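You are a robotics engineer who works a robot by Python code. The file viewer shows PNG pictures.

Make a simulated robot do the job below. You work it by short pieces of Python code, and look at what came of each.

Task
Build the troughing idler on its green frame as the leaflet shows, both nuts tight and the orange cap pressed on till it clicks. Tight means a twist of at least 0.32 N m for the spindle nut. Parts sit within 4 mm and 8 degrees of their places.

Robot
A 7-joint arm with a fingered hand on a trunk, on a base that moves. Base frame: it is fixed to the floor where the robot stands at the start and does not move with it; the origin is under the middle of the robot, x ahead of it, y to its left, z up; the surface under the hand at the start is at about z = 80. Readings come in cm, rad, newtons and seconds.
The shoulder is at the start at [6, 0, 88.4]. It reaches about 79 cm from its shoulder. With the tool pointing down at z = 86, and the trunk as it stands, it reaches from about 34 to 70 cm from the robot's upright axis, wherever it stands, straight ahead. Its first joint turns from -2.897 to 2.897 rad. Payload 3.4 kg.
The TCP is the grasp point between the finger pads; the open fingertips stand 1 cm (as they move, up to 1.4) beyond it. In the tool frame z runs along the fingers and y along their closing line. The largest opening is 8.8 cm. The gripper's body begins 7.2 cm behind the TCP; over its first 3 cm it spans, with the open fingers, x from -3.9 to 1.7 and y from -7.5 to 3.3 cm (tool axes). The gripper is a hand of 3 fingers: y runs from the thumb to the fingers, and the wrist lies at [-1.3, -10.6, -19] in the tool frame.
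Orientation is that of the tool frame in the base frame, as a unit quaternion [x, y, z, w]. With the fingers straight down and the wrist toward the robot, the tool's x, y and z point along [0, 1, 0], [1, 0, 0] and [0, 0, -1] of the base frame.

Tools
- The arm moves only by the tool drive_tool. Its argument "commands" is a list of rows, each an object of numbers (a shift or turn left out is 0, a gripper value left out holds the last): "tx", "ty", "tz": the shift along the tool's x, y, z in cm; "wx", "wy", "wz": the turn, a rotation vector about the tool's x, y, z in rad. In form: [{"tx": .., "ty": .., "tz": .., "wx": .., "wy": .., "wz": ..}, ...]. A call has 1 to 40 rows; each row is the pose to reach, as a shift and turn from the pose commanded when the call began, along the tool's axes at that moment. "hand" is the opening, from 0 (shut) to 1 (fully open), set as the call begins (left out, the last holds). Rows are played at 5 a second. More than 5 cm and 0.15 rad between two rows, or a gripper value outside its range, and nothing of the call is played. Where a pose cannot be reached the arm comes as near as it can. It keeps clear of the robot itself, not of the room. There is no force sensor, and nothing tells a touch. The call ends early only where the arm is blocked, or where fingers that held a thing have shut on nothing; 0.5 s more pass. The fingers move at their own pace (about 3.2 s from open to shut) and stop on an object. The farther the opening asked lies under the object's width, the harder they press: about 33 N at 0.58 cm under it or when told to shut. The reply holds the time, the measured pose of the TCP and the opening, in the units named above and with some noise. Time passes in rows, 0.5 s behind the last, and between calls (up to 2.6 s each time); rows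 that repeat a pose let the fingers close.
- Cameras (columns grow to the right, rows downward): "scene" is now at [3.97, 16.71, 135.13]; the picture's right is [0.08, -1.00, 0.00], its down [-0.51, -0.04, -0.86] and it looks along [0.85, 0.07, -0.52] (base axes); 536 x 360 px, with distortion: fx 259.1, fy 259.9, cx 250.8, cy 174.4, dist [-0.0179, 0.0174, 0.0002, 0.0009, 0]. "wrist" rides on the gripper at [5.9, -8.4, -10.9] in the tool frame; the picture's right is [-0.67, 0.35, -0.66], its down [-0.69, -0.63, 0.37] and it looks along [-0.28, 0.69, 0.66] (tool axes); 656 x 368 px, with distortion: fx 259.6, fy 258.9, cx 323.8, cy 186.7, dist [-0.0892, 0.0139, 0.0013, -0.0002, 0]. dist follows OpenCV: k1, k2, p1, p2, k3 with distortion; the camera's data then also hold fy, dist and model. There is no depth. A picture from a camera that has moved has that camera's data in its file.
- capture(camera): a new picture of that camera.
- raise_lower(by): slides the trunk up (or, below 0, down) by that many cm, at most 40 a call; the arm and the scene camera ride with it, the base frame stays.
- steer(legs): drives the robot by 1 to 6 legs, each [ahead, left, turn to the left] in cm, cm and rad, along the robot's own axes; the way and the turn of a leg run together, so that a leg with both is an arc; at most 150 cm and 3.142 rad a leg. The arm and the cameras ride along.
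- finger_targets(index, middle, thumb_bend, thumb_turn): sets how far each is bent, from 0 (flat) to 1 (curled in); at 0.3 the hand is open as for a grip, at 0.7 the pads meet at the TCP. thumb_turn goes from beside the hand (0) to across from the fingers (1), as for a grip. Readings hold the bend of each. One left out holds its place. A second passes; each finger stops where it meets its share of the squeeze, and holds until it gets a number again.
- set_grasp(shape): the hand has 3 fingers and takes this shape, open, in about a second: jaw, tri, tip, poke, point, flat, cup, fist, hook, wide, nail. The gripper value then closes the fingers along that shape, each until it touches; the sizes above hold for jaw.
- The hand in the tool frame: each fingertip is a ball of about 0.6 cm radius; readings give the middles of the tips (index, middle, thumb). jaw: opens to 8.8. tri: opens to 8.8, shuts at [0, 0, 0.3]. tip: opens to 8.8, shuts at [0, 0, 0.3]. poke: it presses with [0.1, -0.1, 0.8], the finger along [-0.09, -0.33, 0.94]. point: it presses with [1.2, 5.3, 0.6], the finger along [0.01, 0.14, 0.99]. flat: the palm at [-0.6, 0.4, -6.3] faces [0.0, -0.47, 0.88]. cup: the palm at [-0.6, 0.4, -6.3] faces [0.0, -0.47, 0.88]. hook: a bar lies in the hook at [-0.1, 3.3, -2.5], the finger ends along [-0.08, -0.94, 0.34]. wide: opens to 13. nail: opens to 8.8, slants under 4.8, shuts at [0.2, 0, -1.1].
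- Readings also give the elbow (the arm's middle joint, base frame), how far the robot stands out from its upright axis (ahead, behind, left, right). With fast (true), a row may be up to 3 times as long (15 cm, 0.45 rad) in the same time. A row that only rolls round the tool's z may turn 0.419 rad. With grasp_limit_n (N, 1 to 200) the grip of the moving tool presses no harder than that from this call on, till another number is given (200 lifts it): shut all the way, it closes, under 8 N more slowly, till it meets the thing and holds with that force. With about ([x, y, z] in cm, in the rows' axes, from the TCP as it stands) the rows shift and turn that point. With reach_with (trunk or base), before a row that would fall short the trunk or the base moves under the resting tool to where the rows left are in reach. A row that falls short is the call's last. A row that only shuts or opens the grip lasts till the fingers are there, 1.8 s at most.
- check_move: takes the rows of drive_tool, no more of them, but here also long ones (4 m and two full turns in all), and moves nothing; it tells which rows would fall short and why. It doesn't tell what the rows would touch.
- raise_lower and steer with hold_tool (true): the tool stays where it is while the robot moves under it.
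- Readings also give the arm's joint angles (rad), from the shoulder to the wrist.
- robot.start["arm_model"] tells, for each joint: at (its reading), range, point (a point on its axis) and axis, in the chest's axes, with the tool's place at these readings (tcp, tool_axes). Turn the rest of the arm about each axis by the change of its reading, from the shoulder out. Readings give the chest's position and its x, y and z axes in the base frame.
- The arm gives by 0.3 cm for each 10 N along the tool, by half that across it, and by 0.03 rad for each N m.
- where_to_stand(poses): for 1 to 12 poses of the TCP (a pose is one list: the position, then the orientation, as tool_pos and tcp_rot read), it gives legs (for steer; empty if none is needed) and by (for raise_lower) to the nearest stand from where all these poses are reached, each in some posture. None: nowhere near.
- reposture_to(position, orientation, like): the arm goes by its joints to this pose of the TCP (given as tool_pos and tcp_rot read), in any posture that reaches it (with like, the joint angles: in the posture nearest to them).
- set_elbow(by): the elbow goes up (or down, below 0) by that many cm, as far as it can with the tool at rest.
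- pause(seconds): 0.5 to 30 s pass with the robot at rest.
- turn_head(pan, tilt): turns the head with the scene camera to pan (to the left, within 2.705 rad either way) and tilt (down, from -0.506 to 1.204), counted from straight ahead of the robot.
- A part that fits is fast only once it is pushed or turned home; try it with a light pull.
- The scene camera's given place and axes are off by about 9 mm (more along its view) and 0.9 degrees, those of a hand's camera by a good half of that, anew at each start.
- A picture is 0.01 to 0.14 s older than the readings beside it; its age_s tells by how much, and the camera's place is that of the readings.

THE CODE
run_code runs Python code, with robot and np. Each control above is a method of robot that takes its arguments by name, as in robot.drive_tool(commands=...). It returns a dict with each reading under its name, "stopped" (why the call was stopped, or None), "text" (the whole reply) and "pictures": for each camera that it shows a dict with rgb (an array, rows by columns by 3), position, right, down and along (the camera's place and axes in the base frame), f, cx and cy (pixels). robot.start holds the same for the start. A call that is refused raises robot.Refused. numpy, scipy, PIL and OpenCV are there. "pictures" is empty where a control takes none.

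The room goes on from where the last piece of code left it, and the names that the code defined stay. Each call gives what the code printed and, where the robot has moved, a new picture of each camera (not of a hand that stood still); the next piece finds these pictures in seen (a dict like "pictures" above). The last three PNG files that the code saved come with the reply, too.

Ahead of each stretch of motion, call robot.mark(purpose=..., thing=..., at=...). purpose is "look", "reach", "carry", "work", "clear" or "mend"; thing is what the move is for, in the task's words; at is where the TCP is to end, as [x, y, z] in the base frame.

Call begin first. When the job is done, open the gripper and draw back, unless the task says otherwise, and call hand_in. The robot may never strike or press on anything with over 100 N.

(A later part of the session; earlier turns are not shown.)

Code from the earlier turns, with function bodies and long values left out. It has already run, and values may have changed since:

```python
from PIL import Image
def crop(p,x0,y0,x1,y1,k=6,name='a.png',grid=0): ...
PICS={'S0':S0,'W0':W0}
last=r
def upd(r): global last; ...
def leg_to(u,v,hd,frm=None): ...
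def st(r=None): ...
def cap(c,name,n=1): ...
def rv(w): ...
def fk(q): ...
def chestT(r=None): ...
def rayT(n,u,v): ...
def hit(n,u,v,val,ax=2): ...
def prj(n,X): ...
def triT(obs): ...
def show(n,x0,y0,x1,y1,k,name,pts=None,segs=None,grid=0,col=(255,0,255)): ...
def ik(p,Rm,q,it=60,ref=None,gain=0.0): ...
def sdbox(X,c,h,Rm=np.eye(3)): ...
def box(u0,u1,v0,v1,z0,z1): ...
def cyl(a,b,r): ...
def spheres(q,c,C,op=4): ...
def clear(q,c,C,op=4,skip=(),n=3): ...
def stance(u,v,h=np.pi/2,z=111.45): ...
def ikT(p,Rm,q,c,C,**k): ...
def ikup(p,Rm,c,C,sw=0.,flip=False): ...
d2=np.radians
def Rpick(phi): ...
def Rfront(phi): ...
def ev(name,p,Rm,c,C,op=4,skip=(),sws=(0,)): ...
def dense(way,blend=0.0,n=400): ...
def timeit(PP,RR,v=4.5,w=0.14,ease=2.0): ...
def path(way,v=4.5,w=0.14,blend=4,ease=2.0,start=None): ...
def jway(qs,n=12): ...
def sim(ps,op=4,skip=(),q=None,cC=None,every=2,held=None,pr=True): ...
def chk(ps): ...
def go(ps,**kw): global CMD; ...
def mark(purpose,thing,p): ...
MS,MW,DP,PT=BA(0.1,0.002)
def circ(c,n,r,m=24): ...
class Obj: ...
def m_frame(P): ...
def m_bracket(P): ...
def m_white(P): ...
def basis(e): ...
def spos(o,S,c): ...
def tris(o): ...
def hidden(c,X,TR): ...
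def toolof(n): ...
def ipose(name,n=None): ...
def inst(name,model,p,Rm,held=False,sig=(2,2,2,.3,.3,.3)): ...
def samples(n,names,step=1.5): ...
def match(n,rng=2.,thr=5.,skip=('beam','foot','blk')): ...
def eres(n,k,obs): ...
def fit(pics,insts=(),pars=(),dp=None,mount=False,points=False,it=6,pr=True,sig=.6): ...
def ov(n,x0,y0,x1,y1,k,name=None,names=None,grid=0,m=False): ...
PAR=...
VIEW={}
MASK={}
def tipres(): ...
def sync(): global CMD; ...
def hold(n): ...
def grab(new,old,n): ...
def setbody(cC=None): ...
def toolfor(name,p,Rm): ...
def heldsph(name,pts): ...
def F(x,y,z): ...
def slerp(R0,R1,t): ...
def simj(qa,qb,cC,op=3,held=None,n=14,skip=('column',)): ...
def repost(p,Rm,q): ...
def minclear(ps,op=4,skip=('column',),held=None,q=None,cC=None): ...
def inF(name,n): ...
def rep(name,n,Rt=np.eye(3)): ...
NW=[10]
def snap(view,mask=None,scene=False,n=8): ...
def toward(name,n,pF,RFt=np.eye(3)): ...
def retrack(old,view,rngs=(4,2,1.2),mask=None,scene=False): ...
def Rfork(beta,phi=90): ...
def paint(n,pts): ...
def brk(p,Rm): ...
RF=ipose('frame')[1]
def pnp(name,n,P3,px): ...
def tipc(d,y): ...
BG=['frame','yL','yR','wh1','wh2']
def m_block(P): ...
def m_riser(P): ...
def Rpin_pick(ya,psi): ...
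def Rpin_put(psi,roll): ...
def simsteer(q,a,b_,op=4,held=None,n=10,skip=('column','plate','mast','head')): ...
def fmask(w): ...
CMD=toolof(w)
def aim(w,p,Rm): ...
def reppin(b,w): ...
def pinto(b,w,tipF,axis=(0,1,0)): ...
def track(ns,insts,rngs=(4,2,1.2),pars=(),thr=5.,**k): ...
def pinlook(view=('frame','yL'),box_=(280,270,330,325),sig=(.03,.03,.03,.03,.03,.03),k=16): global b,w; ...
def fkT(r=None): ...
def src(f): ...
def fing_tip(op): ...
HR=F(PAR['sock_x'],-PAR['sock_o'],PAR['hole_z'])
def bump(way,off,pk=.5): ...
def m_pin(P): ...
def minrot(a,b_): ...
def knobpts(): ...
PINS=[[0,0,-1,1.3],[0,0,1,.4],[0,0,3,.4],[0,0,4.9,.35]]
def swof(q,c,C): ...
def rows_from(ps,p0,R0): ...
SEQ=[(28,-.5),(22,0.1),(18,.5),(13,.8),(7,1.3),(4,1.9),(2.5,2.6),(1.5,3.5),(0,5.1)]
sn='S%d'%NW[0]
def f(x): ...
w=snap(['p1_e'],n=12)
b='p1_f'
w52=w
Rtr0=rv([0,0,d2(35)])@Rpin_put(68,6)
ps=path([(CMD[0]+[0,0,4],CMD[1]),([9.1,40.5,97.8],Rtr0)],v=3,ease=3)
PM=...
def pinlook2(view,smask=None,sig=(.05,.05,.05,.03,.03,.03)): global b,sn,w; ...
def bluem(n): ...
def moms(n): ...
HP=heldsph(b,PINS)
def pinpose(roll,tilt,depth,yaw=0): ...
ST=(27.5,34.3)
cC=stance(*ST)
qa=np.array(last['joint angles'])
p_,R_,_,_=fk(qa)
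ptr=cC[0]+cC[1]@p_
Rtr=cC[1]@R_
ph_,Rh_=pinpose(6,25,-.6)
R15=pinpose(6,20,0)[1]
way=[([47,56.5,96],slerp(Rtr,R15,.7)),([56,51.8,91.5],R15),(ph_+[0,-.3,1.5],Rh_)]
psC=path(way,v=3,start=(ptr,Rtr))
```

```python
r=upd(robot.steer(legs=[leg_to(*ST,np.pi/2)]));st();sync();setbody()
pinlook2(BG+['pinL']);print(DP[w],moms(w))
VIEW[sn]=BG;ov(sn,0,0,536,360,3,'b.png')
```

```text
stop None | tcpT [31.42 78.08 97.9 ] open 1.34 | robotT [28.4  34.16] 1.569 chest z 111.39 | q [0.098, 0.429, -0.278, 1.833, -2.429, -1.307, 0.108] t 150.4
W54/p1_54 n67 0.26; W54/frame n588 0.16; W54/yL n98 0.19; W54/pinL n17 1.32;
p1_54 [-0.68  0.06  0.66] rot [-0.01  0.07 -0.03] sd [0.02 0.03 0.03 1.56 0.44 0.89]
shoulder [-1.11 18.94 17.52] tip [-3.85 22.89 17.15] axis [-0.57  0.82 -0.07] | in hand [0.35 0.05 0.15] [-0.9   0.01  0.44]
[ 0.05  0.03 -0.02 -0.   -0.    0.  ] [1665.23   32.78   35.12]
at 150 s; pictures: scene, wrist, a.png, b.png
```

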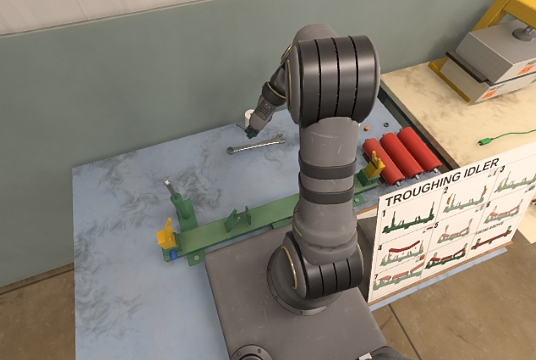

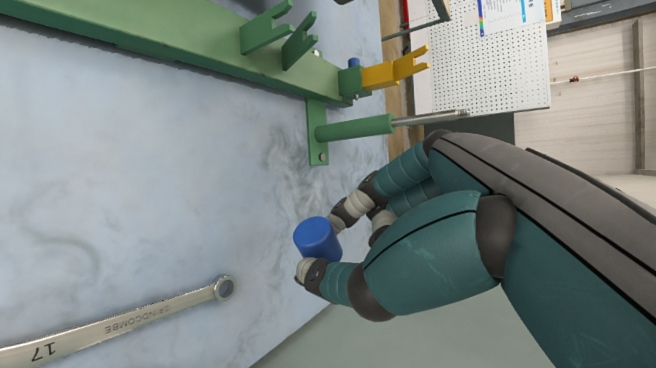

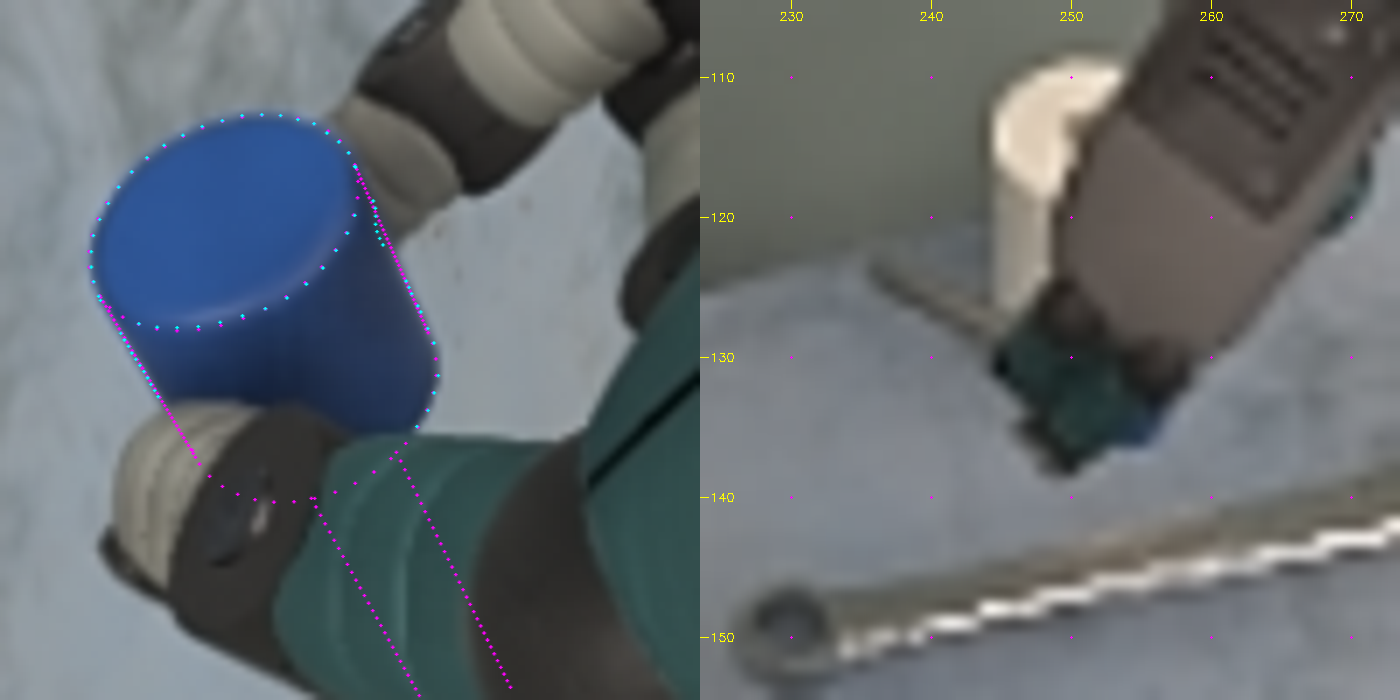

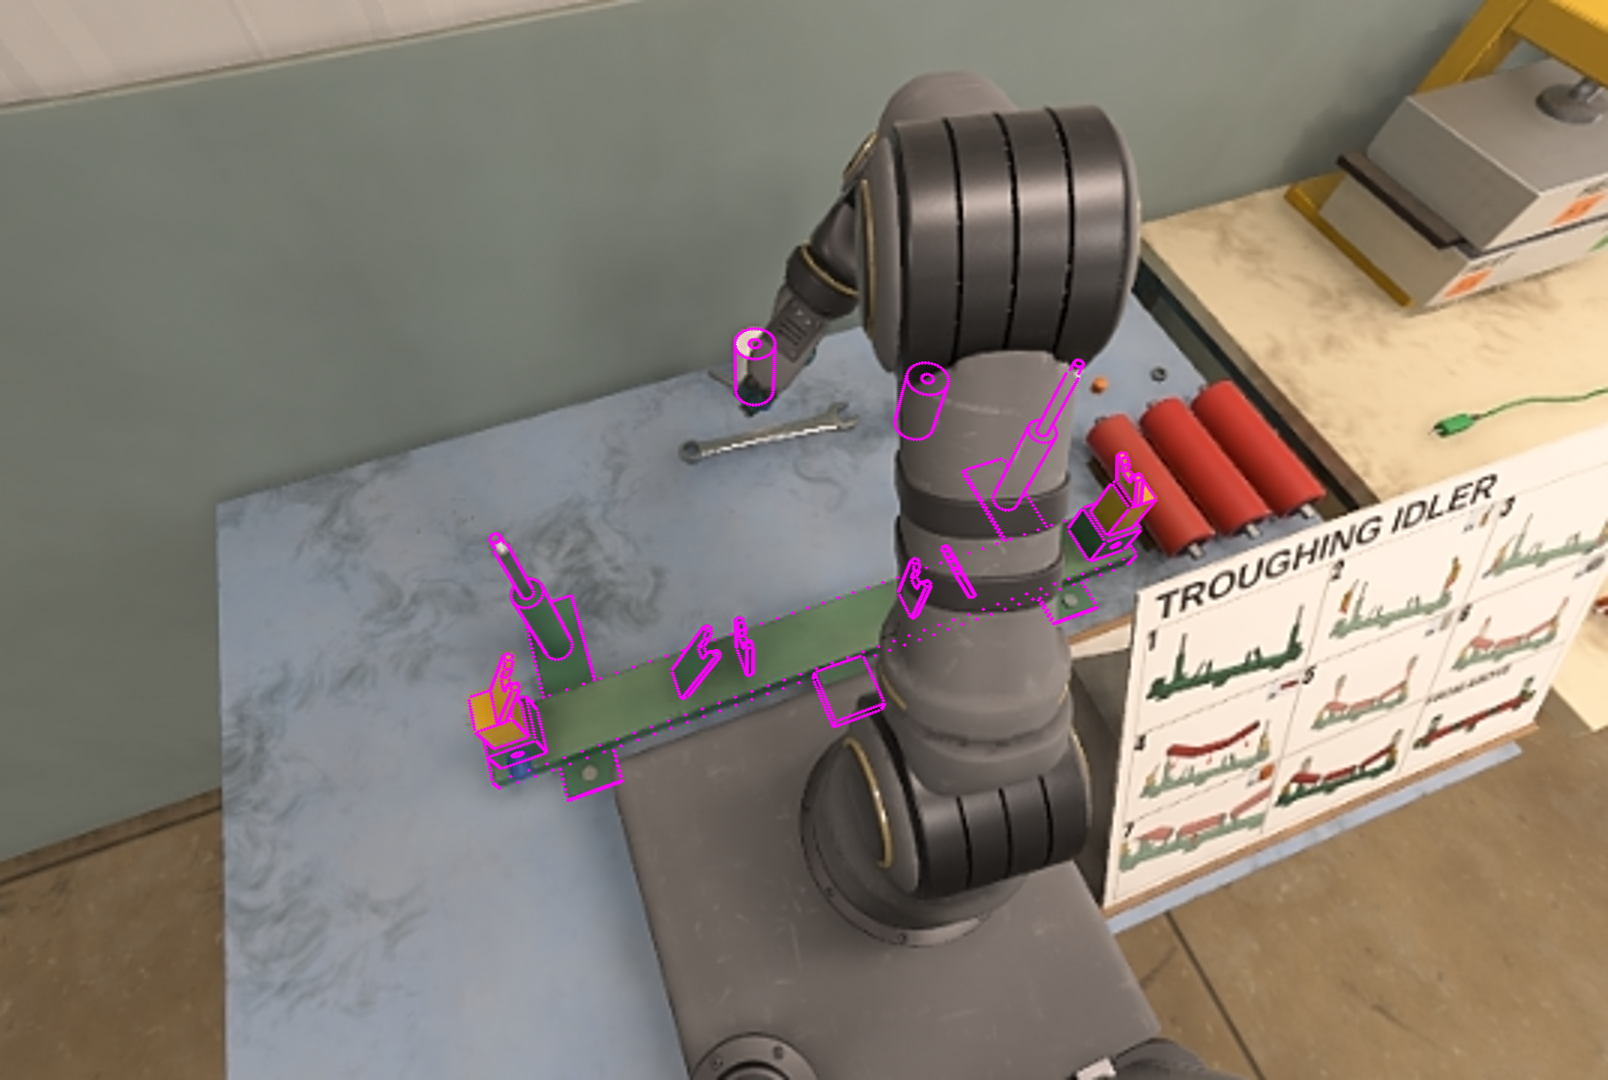

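```python
MASK[sn]=[[(244,129),(249,119),(262,92),(290,50),(300,20),(385,30),(380,110),(358,130),(358,250),(400,360),(228,360),(204,250),(292,225),(298,130),(262,130),(256,138),(248,140)],[(376,196),(536,140),(536,360),(366,360)]]
VIEW[sn]=['frame','yL','yR',b];VIEW[w]=[b,'frame','yL'];w54=w;s54=sn
track([w,sn],[b],(2,1.2,1.2),thr=2.5);reppin(b,w);print(DP[w],DP[sn])
ov(sn,225,105,275,155,14,'a.png',m=True)
HP=heldsph(b,PINS);c,C=chestT();qa=np.array(last['joint angles'])
ph_,Rh_=pinpose(6,25,-.6);R15=pinpose(6,23,0)[1]
way=[([47,56.5,96],slerp(CMD[1],R15,.7)),([56,51.8,91.5],R15),(ph_+[0,-.4,1.5],Rh_)]
psC=path(way,v=3)
for sw in (None,.33):
    q_=qa if sw is None else ikup(*CMD,c,C,sw,True)[0];print(sw,q_,swof(q_,c,C));qe=sim(psC,1.4,('column',),q=q_,held=HP);print(swof(qe,c,C))
```

```text
W54/p1_54 n69 0.25; W54/frame n586 0.16; W54/yL n100 0.20; S54/frame n180 0.13; S54/yL n47 0.14; S54/yR n39 0.28; S54/p1_54 n12 0.66;
p1_54 [-0.68  0.08  0.67] rot [-0.19  0.18 -0.4 ] sd [0.02 0.02 0.03 1.55 0.41 0.86]
W54/p1_54 n69 0.26; W54/frame n584 0.16; W54/yL n99 0.20; S54/frame n180 0.14; S54/yL n47 0.14; S54/yR n39 0.27; S54/p1_54 n12 0.66;
p1_54 [-0.68  0.08  0.67] rot [-0.19  0.18 -0.4 ] sd [0.02 0.02 0.03 1.55 0.41 0.86]
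shoulder [-1.13 18.93 17.49] tip [-3.89 22.86 17.12] axis [-0.57  0.82 -0.08] | in hand [0.35 0.06 0.16] [-0.9   0.01  0.44]
[ 0.05  0.02 -0.03 -0.    0.    0.  ] [ 0.01 -0.01  0.03 -0.    0.    0.  ]
None [ 0.1   0.43 -0.28  1.83 -2.43 -1.31  0.11] (np.float64(0.11499846917043155), array([ 30.99,  54.09, 133.73]))
0 [32.27 76.9  97.8 ] [ 0.11  0.4  -0.29  1.88 -2.44 -1.3   0.1 ] e0.0 dq0.04 [(7.8, 'leaf', 'sh'), (11.1, 'mast', 'sh')] (13.6, 'wh1')
2 [35.67 72.18 97.38] [ 0.16  0.32 -0.36  2.02 -2.49 -1.29  0.08] e0.0 dq0.07 [(7.8, 'leaf', 'sh'), (7.8, 'spR', 'cam')] (11.9, 'forkR')
4 [39.08 67.47 96.97] [ 0.23  0.26 -0.44  2.12 -2.55 -1.29  0.07] e0.0 dq0.05 [(7.2, 'spR', 'cam'), (7.7, 'forkR', 'tip')] (7.2, 'forkR')
6 [42.48 62.76 96.55] [ 0.3   0.23 -0.53  2.18 -2.63 -1.29  0.04] e0.0 dq0.04 [(4.8, 'forkR', 'tip'), (7.8, 'leaf', 'sh')] (4.3, 'forkR')
8 [45.97 58.12 96.04] [ 0.39  0.24 -0.61  2.2  -2.69 -1.3   0.  ] e0.0 dq0.05 [(4.2, 'forkR', 'tip'), (6.5, 'leaf', 'cam')] (3.4, 'forkR')
10 [50.35 54.75 94.33] [ 0.51  0.37 -0.67  2.13 -2.69 -1.31 -0.07] e0.0 dq0.08 [(3.9, 'leaf', 'cam'), (4.7, 'forkR', 'tip')] (2.6, 'forkR')
12 [55.18 52.46 92.02] [ 0.63  0.56 -0.68  1.98 -2.63 -1.33 -0.12] e0.0 dq0.10 [(2.1, 'leaf', 'hand0'), (3.7, 'yR', 'hand4')] (3.6, 'riser')
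14 [60.61 51.49 90.19] [ 0.75  0.76 -0.66  1.74 -2.6  -1.4  -0.14] e0.0 dq0.13 [(2.1, 'riser', 'tip'), (2.3, 'leaf', 'hand0')] (0.7, 'sockR')
15 [62.01 51.39 89.8 ] [ 0.78  0.81 -0.66  1.66 -2.59 -1.42 -0.13] e0.0 dq0.07 [(1.6, 'riser', 'tip'), (2.5, 'leaf', 'hand0')] (0.8, 'sockR')
(np.float64(0.4589874642588061), array([ 44.81,  53.64, 127.38]))
0.33 [-0.26  0.52 -0.71  1.84 -2.26 -1.42 -0.01] (np.float64(0.32957461046404873), array([ 26.99,  55.61, 132.78]))
0 [32.27 76.9  97.8 ] [-0.25  0.49 -0.73  1.88 -2.28 -1.41 -0.01] e0.0 dq0.04 [(7.8, 'leaf', 'sh'), (11.1, 'mast', 'sh')] (13.6, 'wh1')
2 [35.67 72.18 97.38] [-0.23  0.41 -0.81  2.02 -2.35 -1.38 -0.03] e0.0 dq0.07 [(7.8, 'leaf', 'sh'), (7.8, 'spR', 'cam')] (11.9, 'forkR')
4 [39.08 67.47 96.97] [-0.18  0.36 -0.9   2.12 -2.42 -1.37 -0.05] e0.0 dq0.05 [(7.2, 'spR', 'cam'), (7.7, 'forkR', 'tip')] (7.2, 'forkR')
6 [42.48 62.76 96.55] [-0.11  0.34 -0.98  2.18 -2.5  -1.37 -0.08] e0.0 dq0.04 [(4.8, 'forkR', 'tip'), (7.8, 'leaf', 'sh')] (4.3, 'forkR')
8 [45.97 58.12 96.04] [-0.    0.37 -1.06  2.2  -2.56 -1.38 -0.14] e0.0 dq0.06 [(4.2, 'forkR', 'tip'), (6.5, 'leaf', 'cam')] (3.4, 'forkR')
10 [50.35 54.75 94.33] [ 0.19  0.53 -1.04  2.13 -2.52 -1.4  -0.23] e0.0 dq0.10 [(3.9, 'leaf', 'cam'), (4.7, 'forkR', 'tip')] (2.6, 'forkR')
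12 [55.18 52.46 92.02] [ 0.39  0.72 -0.99  1.98 -2.45 -1.43 -0.28] e0.0 dq0.10 [(2.1, 'leaf', 'hand0'), (3.7, 'yR', 'hand4')] (3.6, 'riser')
14 [60.61 51.49 90.19] [ 0.57  0.9  -0.93  1.74 -2.41 -1.5  -0.27] e0.0 dq0.13 [(2.1, 'riser', 'tip'), (2.3, 'leaf', 'hand0')] (0.7, 'sockR')
15 [62.01 51.39 89.8 ] [ 0.61  0.94 -0.91  1.66 -2.4  -1.52 -0.26] e0.0 dq0.07 [(1.6, 'riser', 'tip'), (2.5, 'leaf', 'hand0')] (0.8, 'sockR')
(np.float64(0.6965822141871069), array([ 43.7 ,  57.16, 124.98]))
at 150 s; pictures: a.png
```

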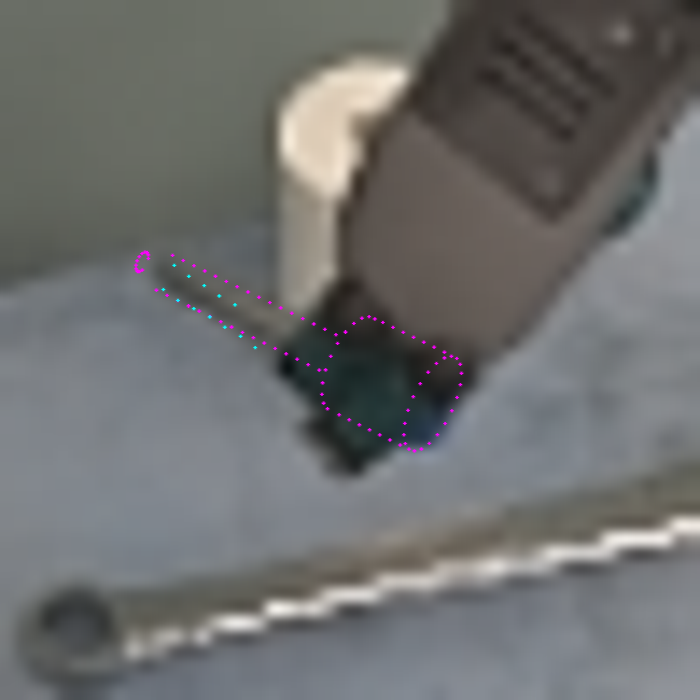

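```python
way=[([47,57,96],slerp(CMD[1],R15,.7)),([56,52.2,91.5],R15),(ph_+[0,-.4,1.2],Rh_)]
psC=path(way,v=3,ease=3);print(minclear(psC,1.4,held=HP));chk(psC)
go(psC)
qa=np.array(last['joint angles']);sw0,e0=swof(qa,c,C);e1=swof(ikup(*CMD,c,C,.72,True)[0],c,C)[1];print(sw0,e0,e1)
if sw0>.2: upd(robot.set_elbow(by=float(e1[2]-e0[2])));st();print(swof(np.array(last['joint angles']),c,C))
pinlook2(['frame','yL','yR']);print(DP[w],moms(w));ov(w,150,60,500,368,3,'b.png',m=True)
```

```text
{'arm': (1.4, 'riser', 'tip', 16), 'held': (0.6, 'sockR', 15), 'e': np.float64(0.0), 'dq': np.float64(0.12), 'q': array([ 0.78,  0.82, -0.65,  1.66, -2.59, -1.42, -0.14])}
every row is in reach
!! ["joints allow a turn about the tool's z of: [2.618, -2.967]"]
stop None | tcpT [61.96 51.28 89.22] open 1.41 | robotT [28.38 34.14] 1.569 chest z 111.26 | q [0.78, 0.822, -0.661, 1.665, -2.581, -1.421, -0.141] t 154.4
  err [-0.04 -0.11 -0.28] deg [ 0.06  0.23 -0.02] elbow [ 44.49  53.59 126.98] tips [[0.08, 1.3, 0.36], [-0.69, -0.16, -4.89], [-0.03, -1.4, 0.3]]
0.46750574158699815 [ 44.91  53.78 127.16] [ 43.69  57.51 124.54]
stop None | tcpT [61.96 51.31 89.24] open 1.41 | robotT [28.38 34.14] 1.569 chest z 111.13 | q [0.611, 0.949, -0.909, 1.667, -2.402, -1.517, -0.267] t 155.3
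(np.float64(0.6974994364965118), array([ 43.77,  57.18, 124.87]))
W55/p1_55 n44 0.33; W55/frame n309 0.24; W55/yL n38 0.11; W55/yR n12 0.45;
p1_55 [-0.69  0.09  0.68] rot [-1.09  0.02 -2.2 ] sd [0.02 0.03 0.03 1.57 0.58 0.97]
shoulder [29.88 -7.87  8.67] tip [29.68 -3.52  6.62] axis [-0.04  0.9  -0.42] | in hand [0.34 0.03 0.18] [-0.89  0.06  0.44]
[ 0.03 -0.2  -0.02 -0.    0.    0.  ] [1436.65   30.25   34.54]
at 155 s; pictures: scene, wrist, a.png, b.png
```

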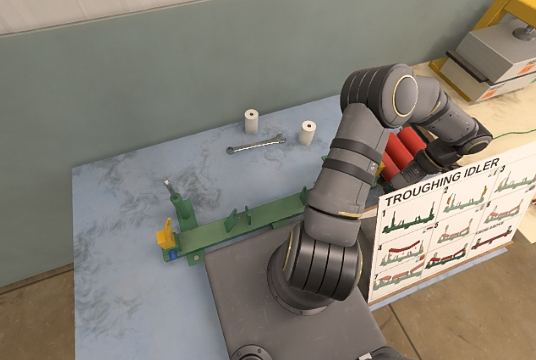

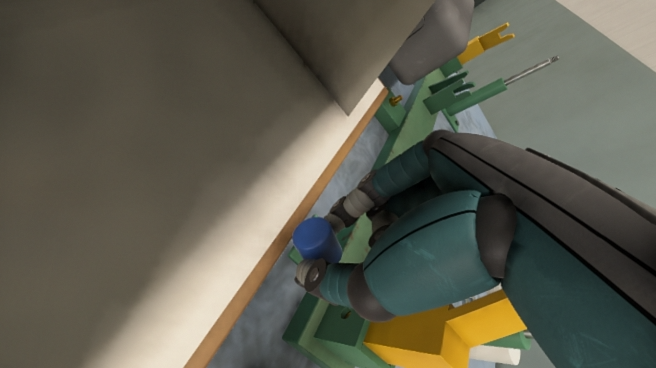

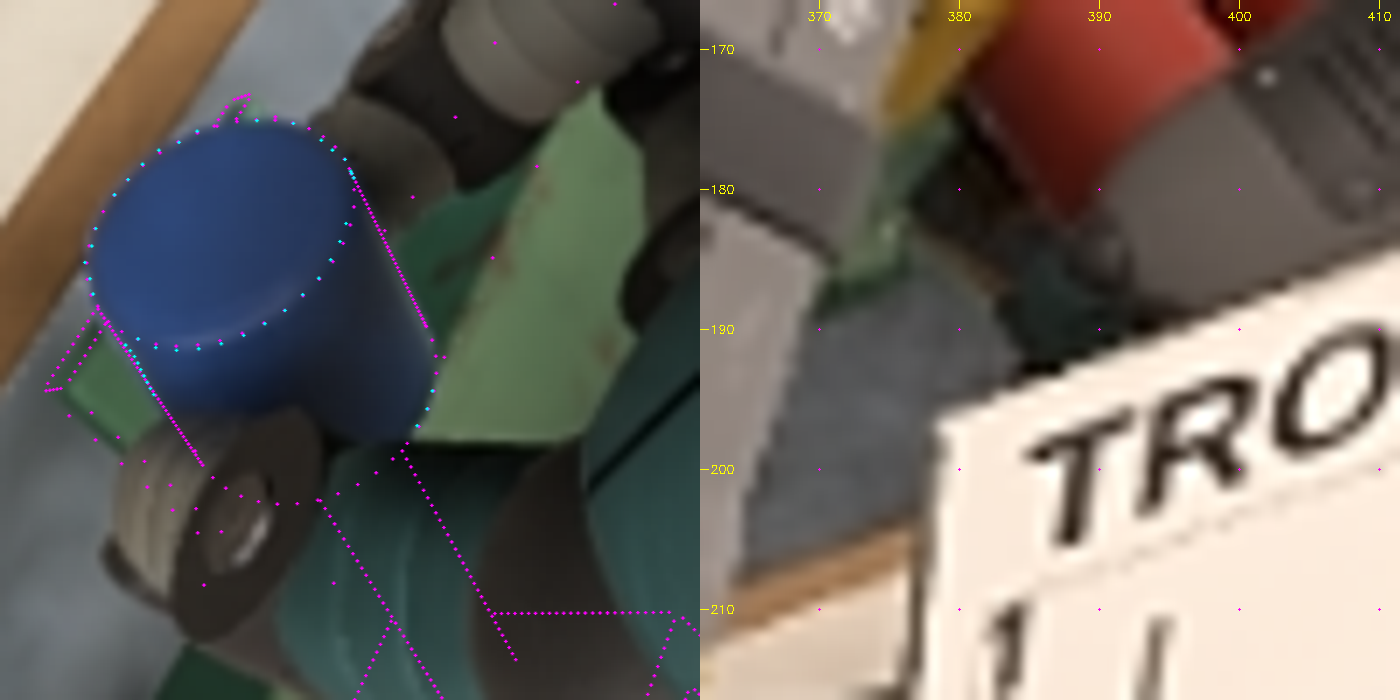

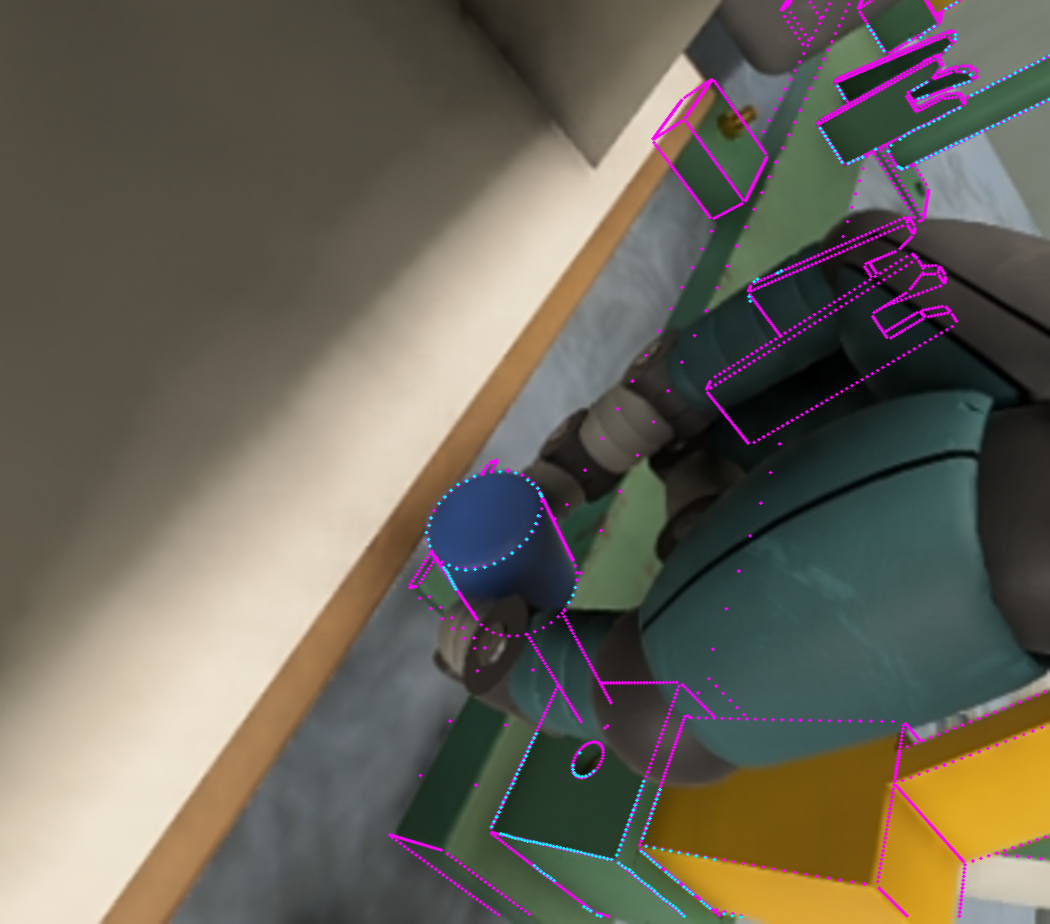

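```python
def capf(cn,name,n=32):
    cap(cn,name,4);A=[robot.capture(camera=cn)['pictures'][cn]['rgb'].astype(float) for _ in range(n)];PICS[name]['fl']=np.mean(A,0);PICS[name]['rgb']=PICS[name]['fl'].round().astype(np.uint8)
def enh(n,x0,y0,x1,y1,k,lo=0,hi=120,g=.7,grid=0):
    im=PICS[n].get('fl',PICS[n]['rgb']).astype(float);return crop((np.clip((im-lo)/(hi-lo),0,1)**g*255).astype(np.uint8),x0,y0,x1,y1,k,None,grid)
capf('scene',sn);capf('wrist',w)
MASK[sn]=[[(283,240),(305,205),(342,80),(420,55),(500,140),(490,158),(392,178),(378,170),(372,188),(358,250),(400,360),(228,360),(204,250)],[(376,196),(536,140),(536,360),(366,360)]]
VIEW[sn]=['frame','yL','wh1','wh2'];track([sn],[],(2,1.2));print(DP[sn]);VIEW[sn]+=[b,'yR']
Image.fromarray(np.hstack([enh(sn,364,170,392,198,26,grid=5),ov(sn,364,170,392,198,26)])).save('a.png')
Image.fromarray(np.hstack([enh(w54,285,205,350,275,11,0,200,1,5),enh(w,285,205,350,275,11,0,150,1,5)])).save('b.png')
Image.fromarray(np.hstack([enh(w,325,285,375,335,14,0,90,.8,5),ov(w,325,285,375,335,14)])).save('c.png')
```

```text
S55/frame n173 0.12; S55/yL n47 0.16; S55/wh1 n68 0.15; S55/wh2 n64 0.22;
[-0.    0.   -0.01 -0.    0.   -0.  ]
at 155 s; pictures: a.png, b.png, c.png
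```

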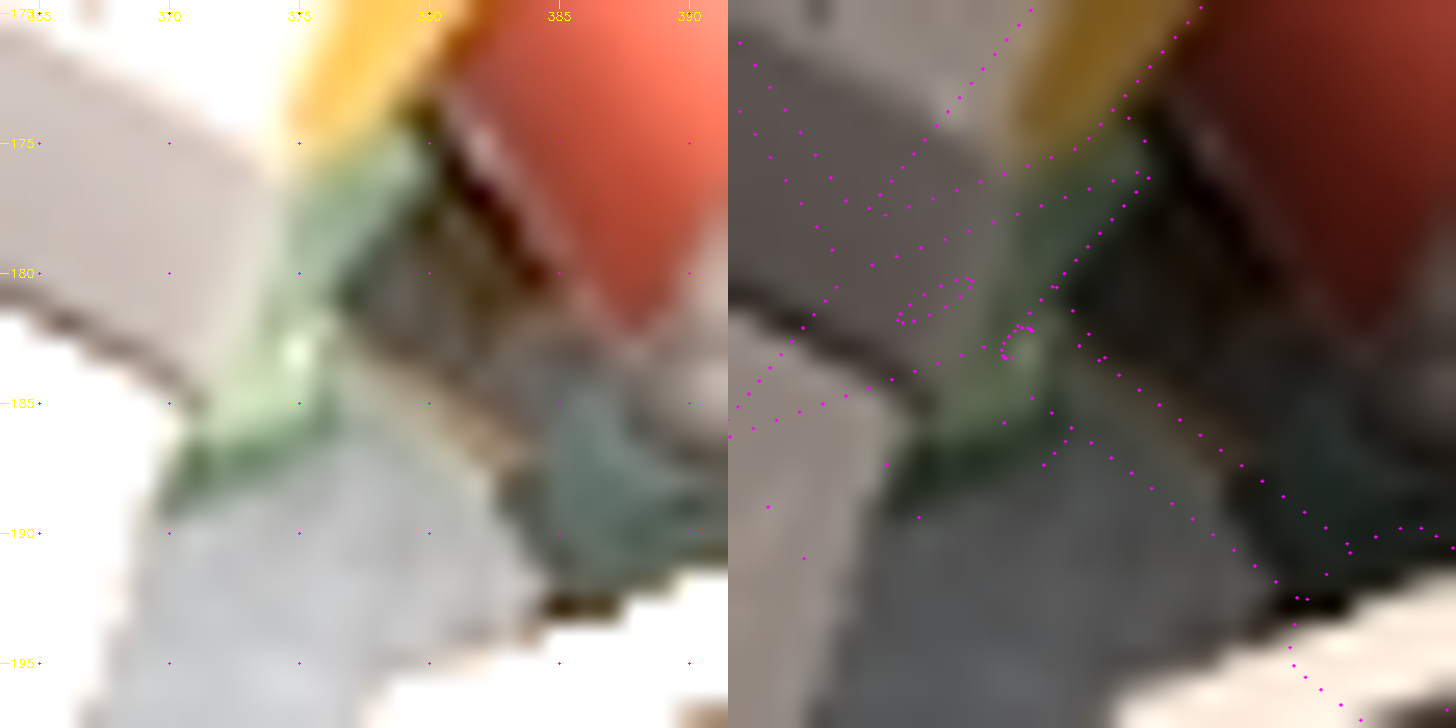

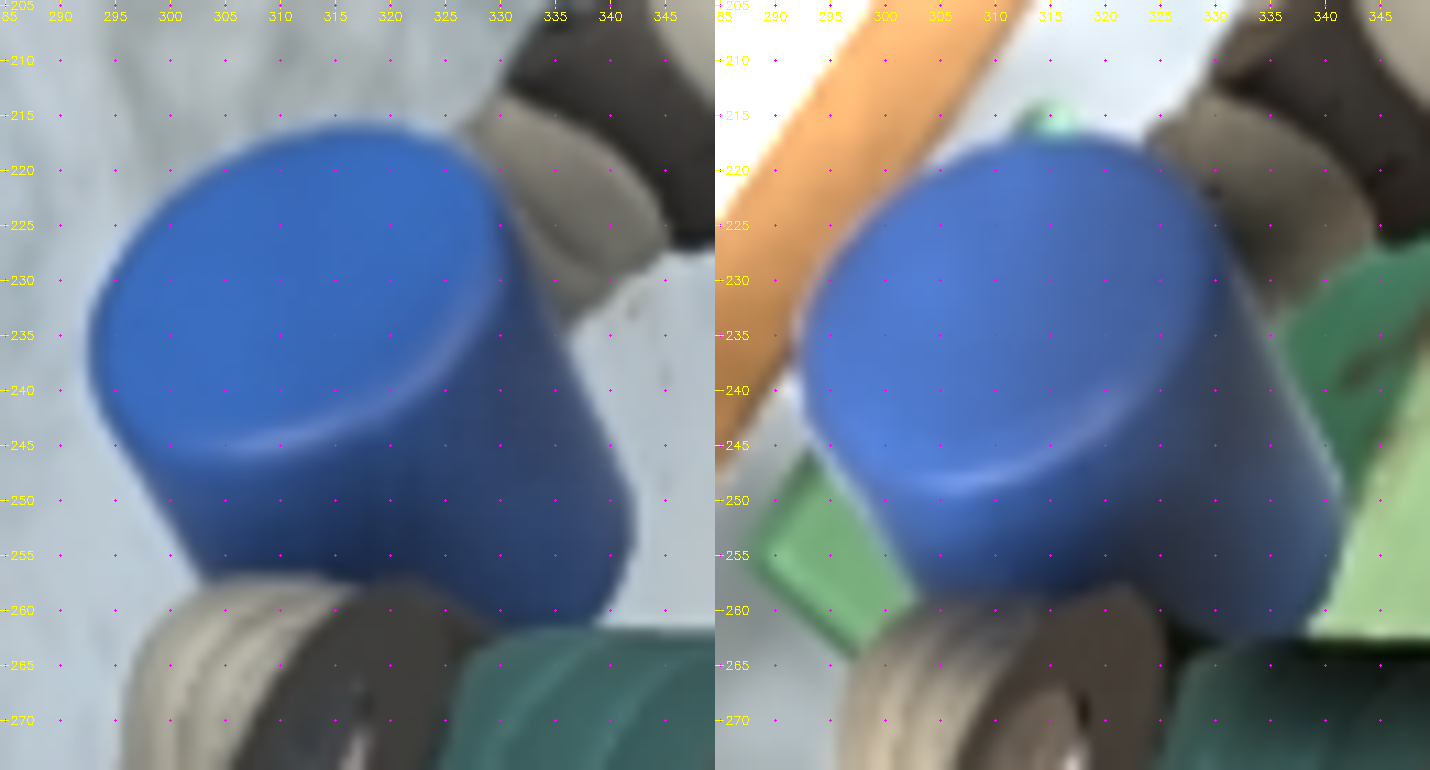

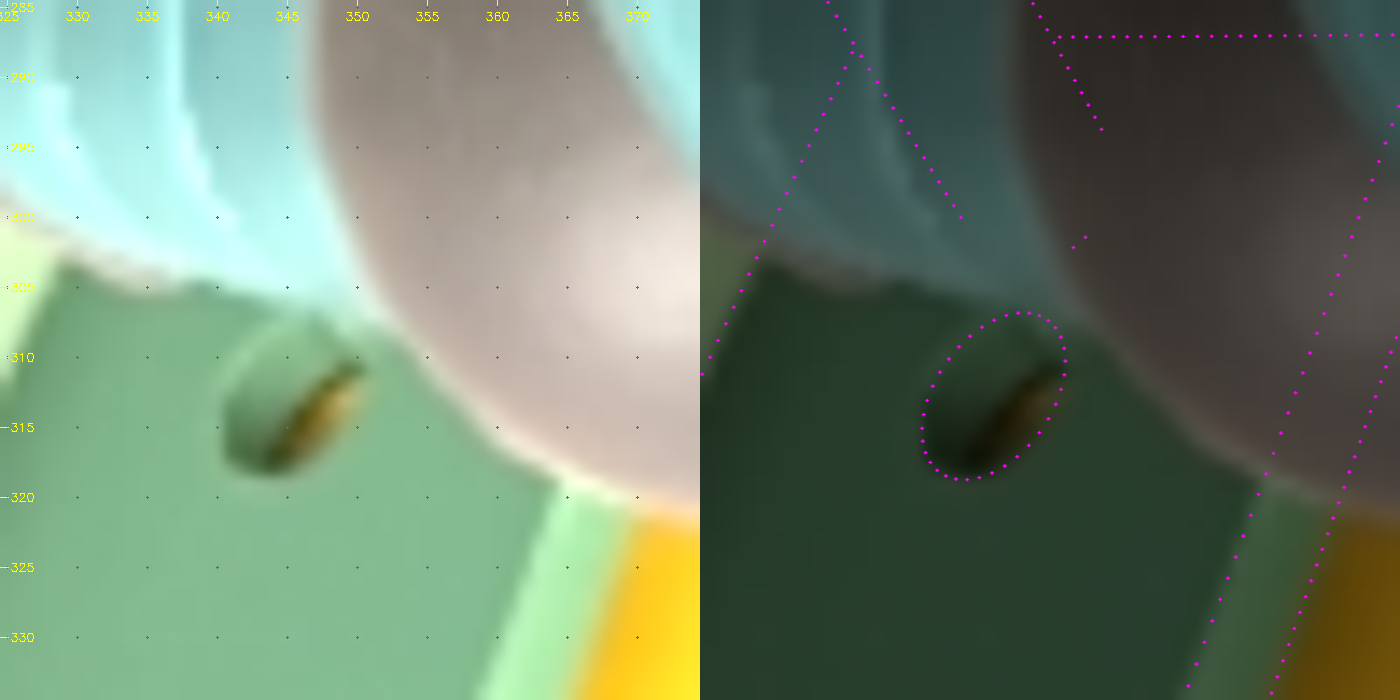

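```python
def pinat(tilt,depth,off=(0,0,0)):
    p,Rm=ipose(b,w);d=Rm[:,2];t=p+d*PAR['p_L2'];a=RF@rv([-d2(tilt),0,0])@[0,1,0];D=minrot(d,a)
    return HR+a*depth+np.array(off)+D@(CMD[0]-t),D@CMD[1]
def tiprep():
    p,Rm=ipose(b,w);d=Rm[:,2];t=p+d*PAR['p_L2'];dep=(t-HR)[1]/d[1];print('depth %.2f'%dep,'axis at mouth',t-d*dep-HR,'tilt %.1f yaw %.1f'%(-np.degrees(np.arcsin(d[2])),np.degrees(np.arctan2(-d[0],d[1]))))
SM=MASK[sn]
def look3():
    global b,w,sn
    old=b;b='p1_%d'%(NW[0]+1);inst(b,'pin',*ipose(old),True,sig=(.05,.05,.05,.04,.04,.04))
    w=snap([b,'frame','yL','yR'],PM,n=4,scene=True);sn='S%d'%NW[0];capf('scene',sn,16);capf('wrist',w,16);track([w],[b],(3,2,1.2),thr=2.);reppin(b,w);tiprep()
    MASK[sn]=SM;VIEW[sn]=['frame','yL','wh1','wh2'];track([sn],[],(2,1.2));VIEW[sn]+=[b,'yR'];print(DP[w])
    Image.fromarray(np.hstack([enh(sn,364,170,392,198,24,hi=140),ov(sn,364,170,392,198,24)])).save('a.png')
    Image.fromarray(np.hstack([enh(w,275,200,380,345,7,0,130,.8),ov(w,275,200,380,345,7,m=True)])).save('b.png')
track([w],[b],(2,1.2),thr=2.);reppin(b,w);tiprep()
tg=pinat(27,-.3);print(tg[0]);ps=path([tg],v=.5,w=.04,ease=1.5);print(minclear(ps,1.4,held=knobpts()))
go(ps);look3()
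```

```text
W55/p1_55 n45 0.36; W55/frame n324 0.25; W55/yL n38 0.11; W55/yR n12 0.47;
p1_55 [-0.69  0.09  0.69] rot [-1.07  0.03 -2.16] sd [0.02 0.03 0.03 1.57 0.57 0.97]
shoulder [29.88 -7.87  8.67] tip [29.69 -3.52  6.62] axis [-0.04  0.9  -0.42] | in hand [0.33 0.03 0.18] [-0.89  0.06  0.44]
depth -1.33 axis at mouth [-0.37  0.    0.72] tilt 25.1 yaw 2.5
[62.08 52.42 88.51]
{'arm': (1.2, 'riser', 'tip', 1), 'held': (0.7, 'riser', 3), 'e': np.float64(0.0), 'dq': np.float64(0.02), 'q': array([ 0.58,  0.97, -0.91,  1.66, -2.38, -1.49, -0.2 ])}
!! ["joints allow a turn about the tool's z of: [6.283, -3.142]"]
stop None | tcpT [61.98 52.26 88.34] open 1.33 | robotT [28.38 34.14] 1.569 chest z 111.13 | q [0.59, 0.977, -0.901, 1.653, -2.374, -1.494, -0.201] t 156.6
  err [-0.1  -0.16 -0.17] deg [0.16 0.22 0.21] elbow [ 43.52  57.79 124.11] tips [[0.07, 1.37, 0.31], [-0.69, -0.16, -4.89], [-0.03, -1.4, 0.3]]
W56/p1_56 n45 0.23; W56/frame n403 0.16; W56/yL n70 0.19; W56/yR n3 0.75;
p1_56 [-0.69  0.11  0.68] rot [-0.36 -0.29 -0.7 ] sd [0.02 0.03 0.03 2.08 0.65 1.19]
shoulder [29.99 -6.87  7.61] tip [29.89 -2.58  5.44] axis [-0.02  0.89 -0.45] | in hand [0.34 0.02 0.18] [-0.9   0.07  0.44]
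depth -0.29 axis at mouth [-0.11  0.   -0.03] tilt 26.8 yaw 1.2
S56/frame n168 0.14; S56/yL n46 0.14; S56/wh1 n68 0.14; S56/wh2 n62 0.17;
[-0.03 -0.18 -0.18 -0.    0.   -0.  ]
at 157 s; pictures: scene, wrist, a.png, b.png
```

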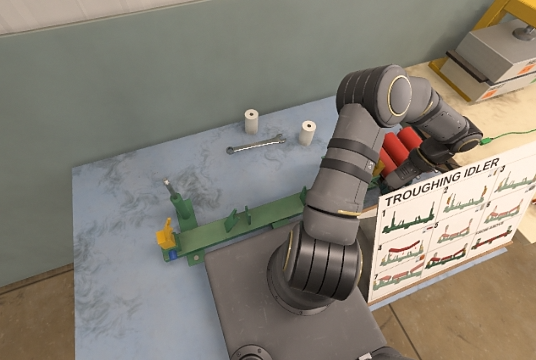

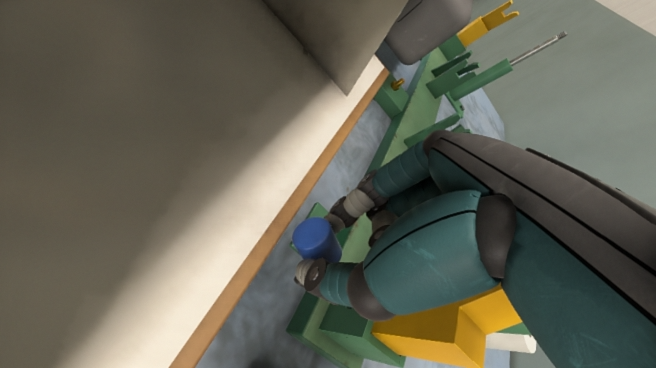

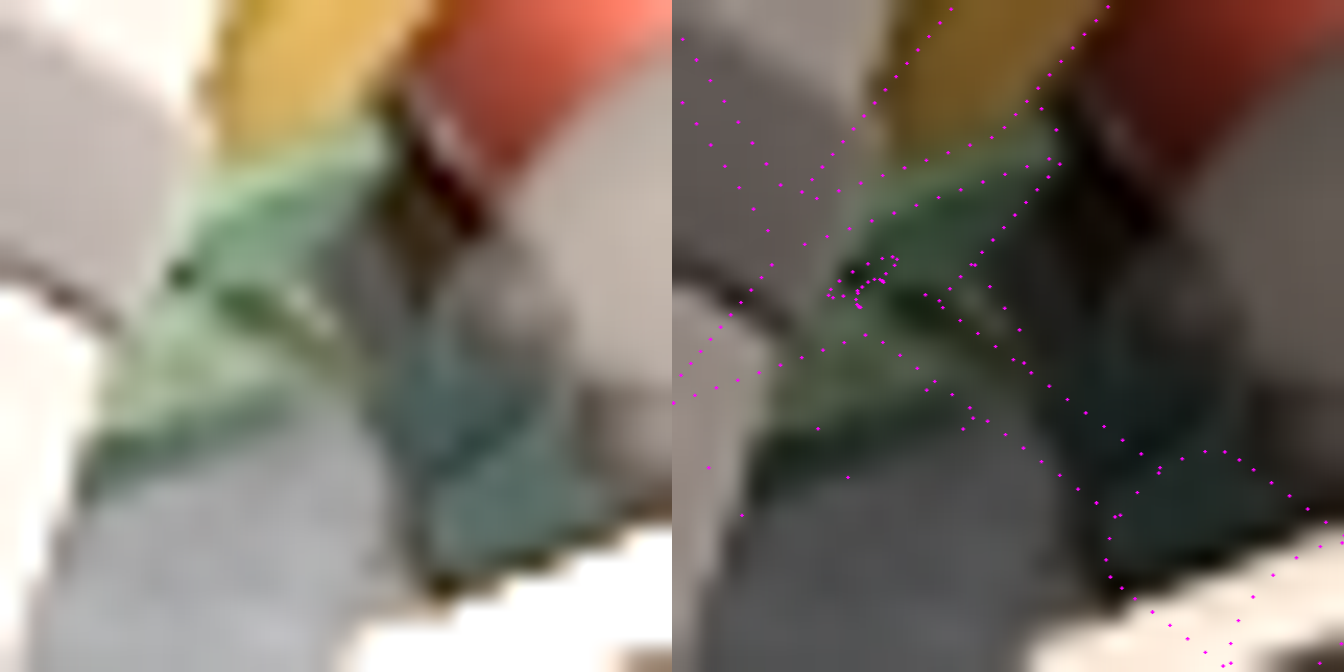

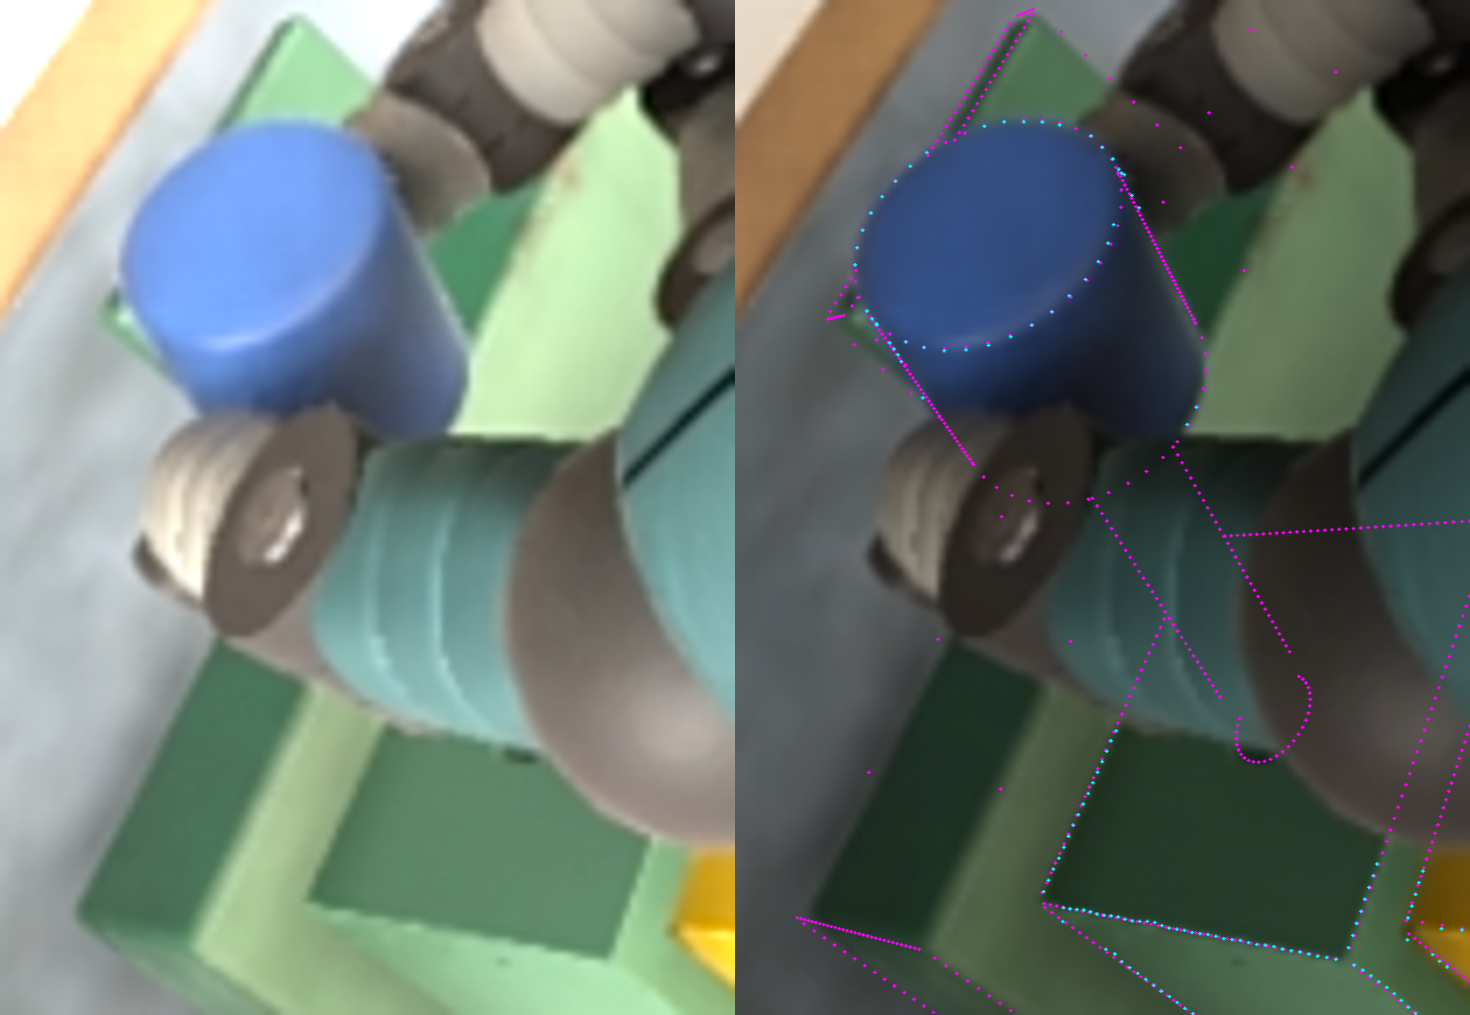

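```python
mark('work','right blue pin',HR-[0,.8,0])
go([pinat(26.5,-.15),pinat(26,0.02),pinat(25,.2),pinat(23.5,.37),pinat(22,.52)]);look3()
```

```text
!! ["joints allow a turn about the tool's z of: [6.283, -3.142]"]
stop None | tcpT [62.11 52.74 87.69] open 1.57 | robotT [28.38 34.14] 1.569 chest z 111.13 | q [0.625, 0.963, -0.873, 1.677, -2.32, -1.47, -0.255] t 158.1
  err [ 0.04 -0.16 -0.11] deg [0.14 0.17 0.11] elbow [ 43.88  57.22 124.21] tips [[0.04, 1.36, 0.26], [-0.69, -0.16, -4.89], [0.12, -1.38, 0.19]]
W57/p1_57 n40 0.45; W57/frame n444 0.17; W57/yL n55 0.22; W57/yR n3 0.72;
p1_57 [-0.63  0.11  0.71] rot [1.11 3.62 1.67] sd [0.02 0.03 0.04 2.06 0.71 1.25]
shoulder [30.03 -6.33  6.94] tip [30.23 -1.99  4.88] axis [ 0.04  0.9  -0.43] | in hand [0.37 0.07 0.14] [-0.87  0.04  0.49]
depth 0.37 axis at mouth [ 0.24  0.   -0.3 ] tilt 25.4 yaw -2.8
S57/frame n165 0.15; S57/yL n47 0.12; S57/wh1 n69 0.15; S57/wh2 n62 0.18;
[ 0.04 -0.14 -0.01 -0.    0.    0.  ]
at 158 s; pictures: scene, wrist, a.png, b.png
```

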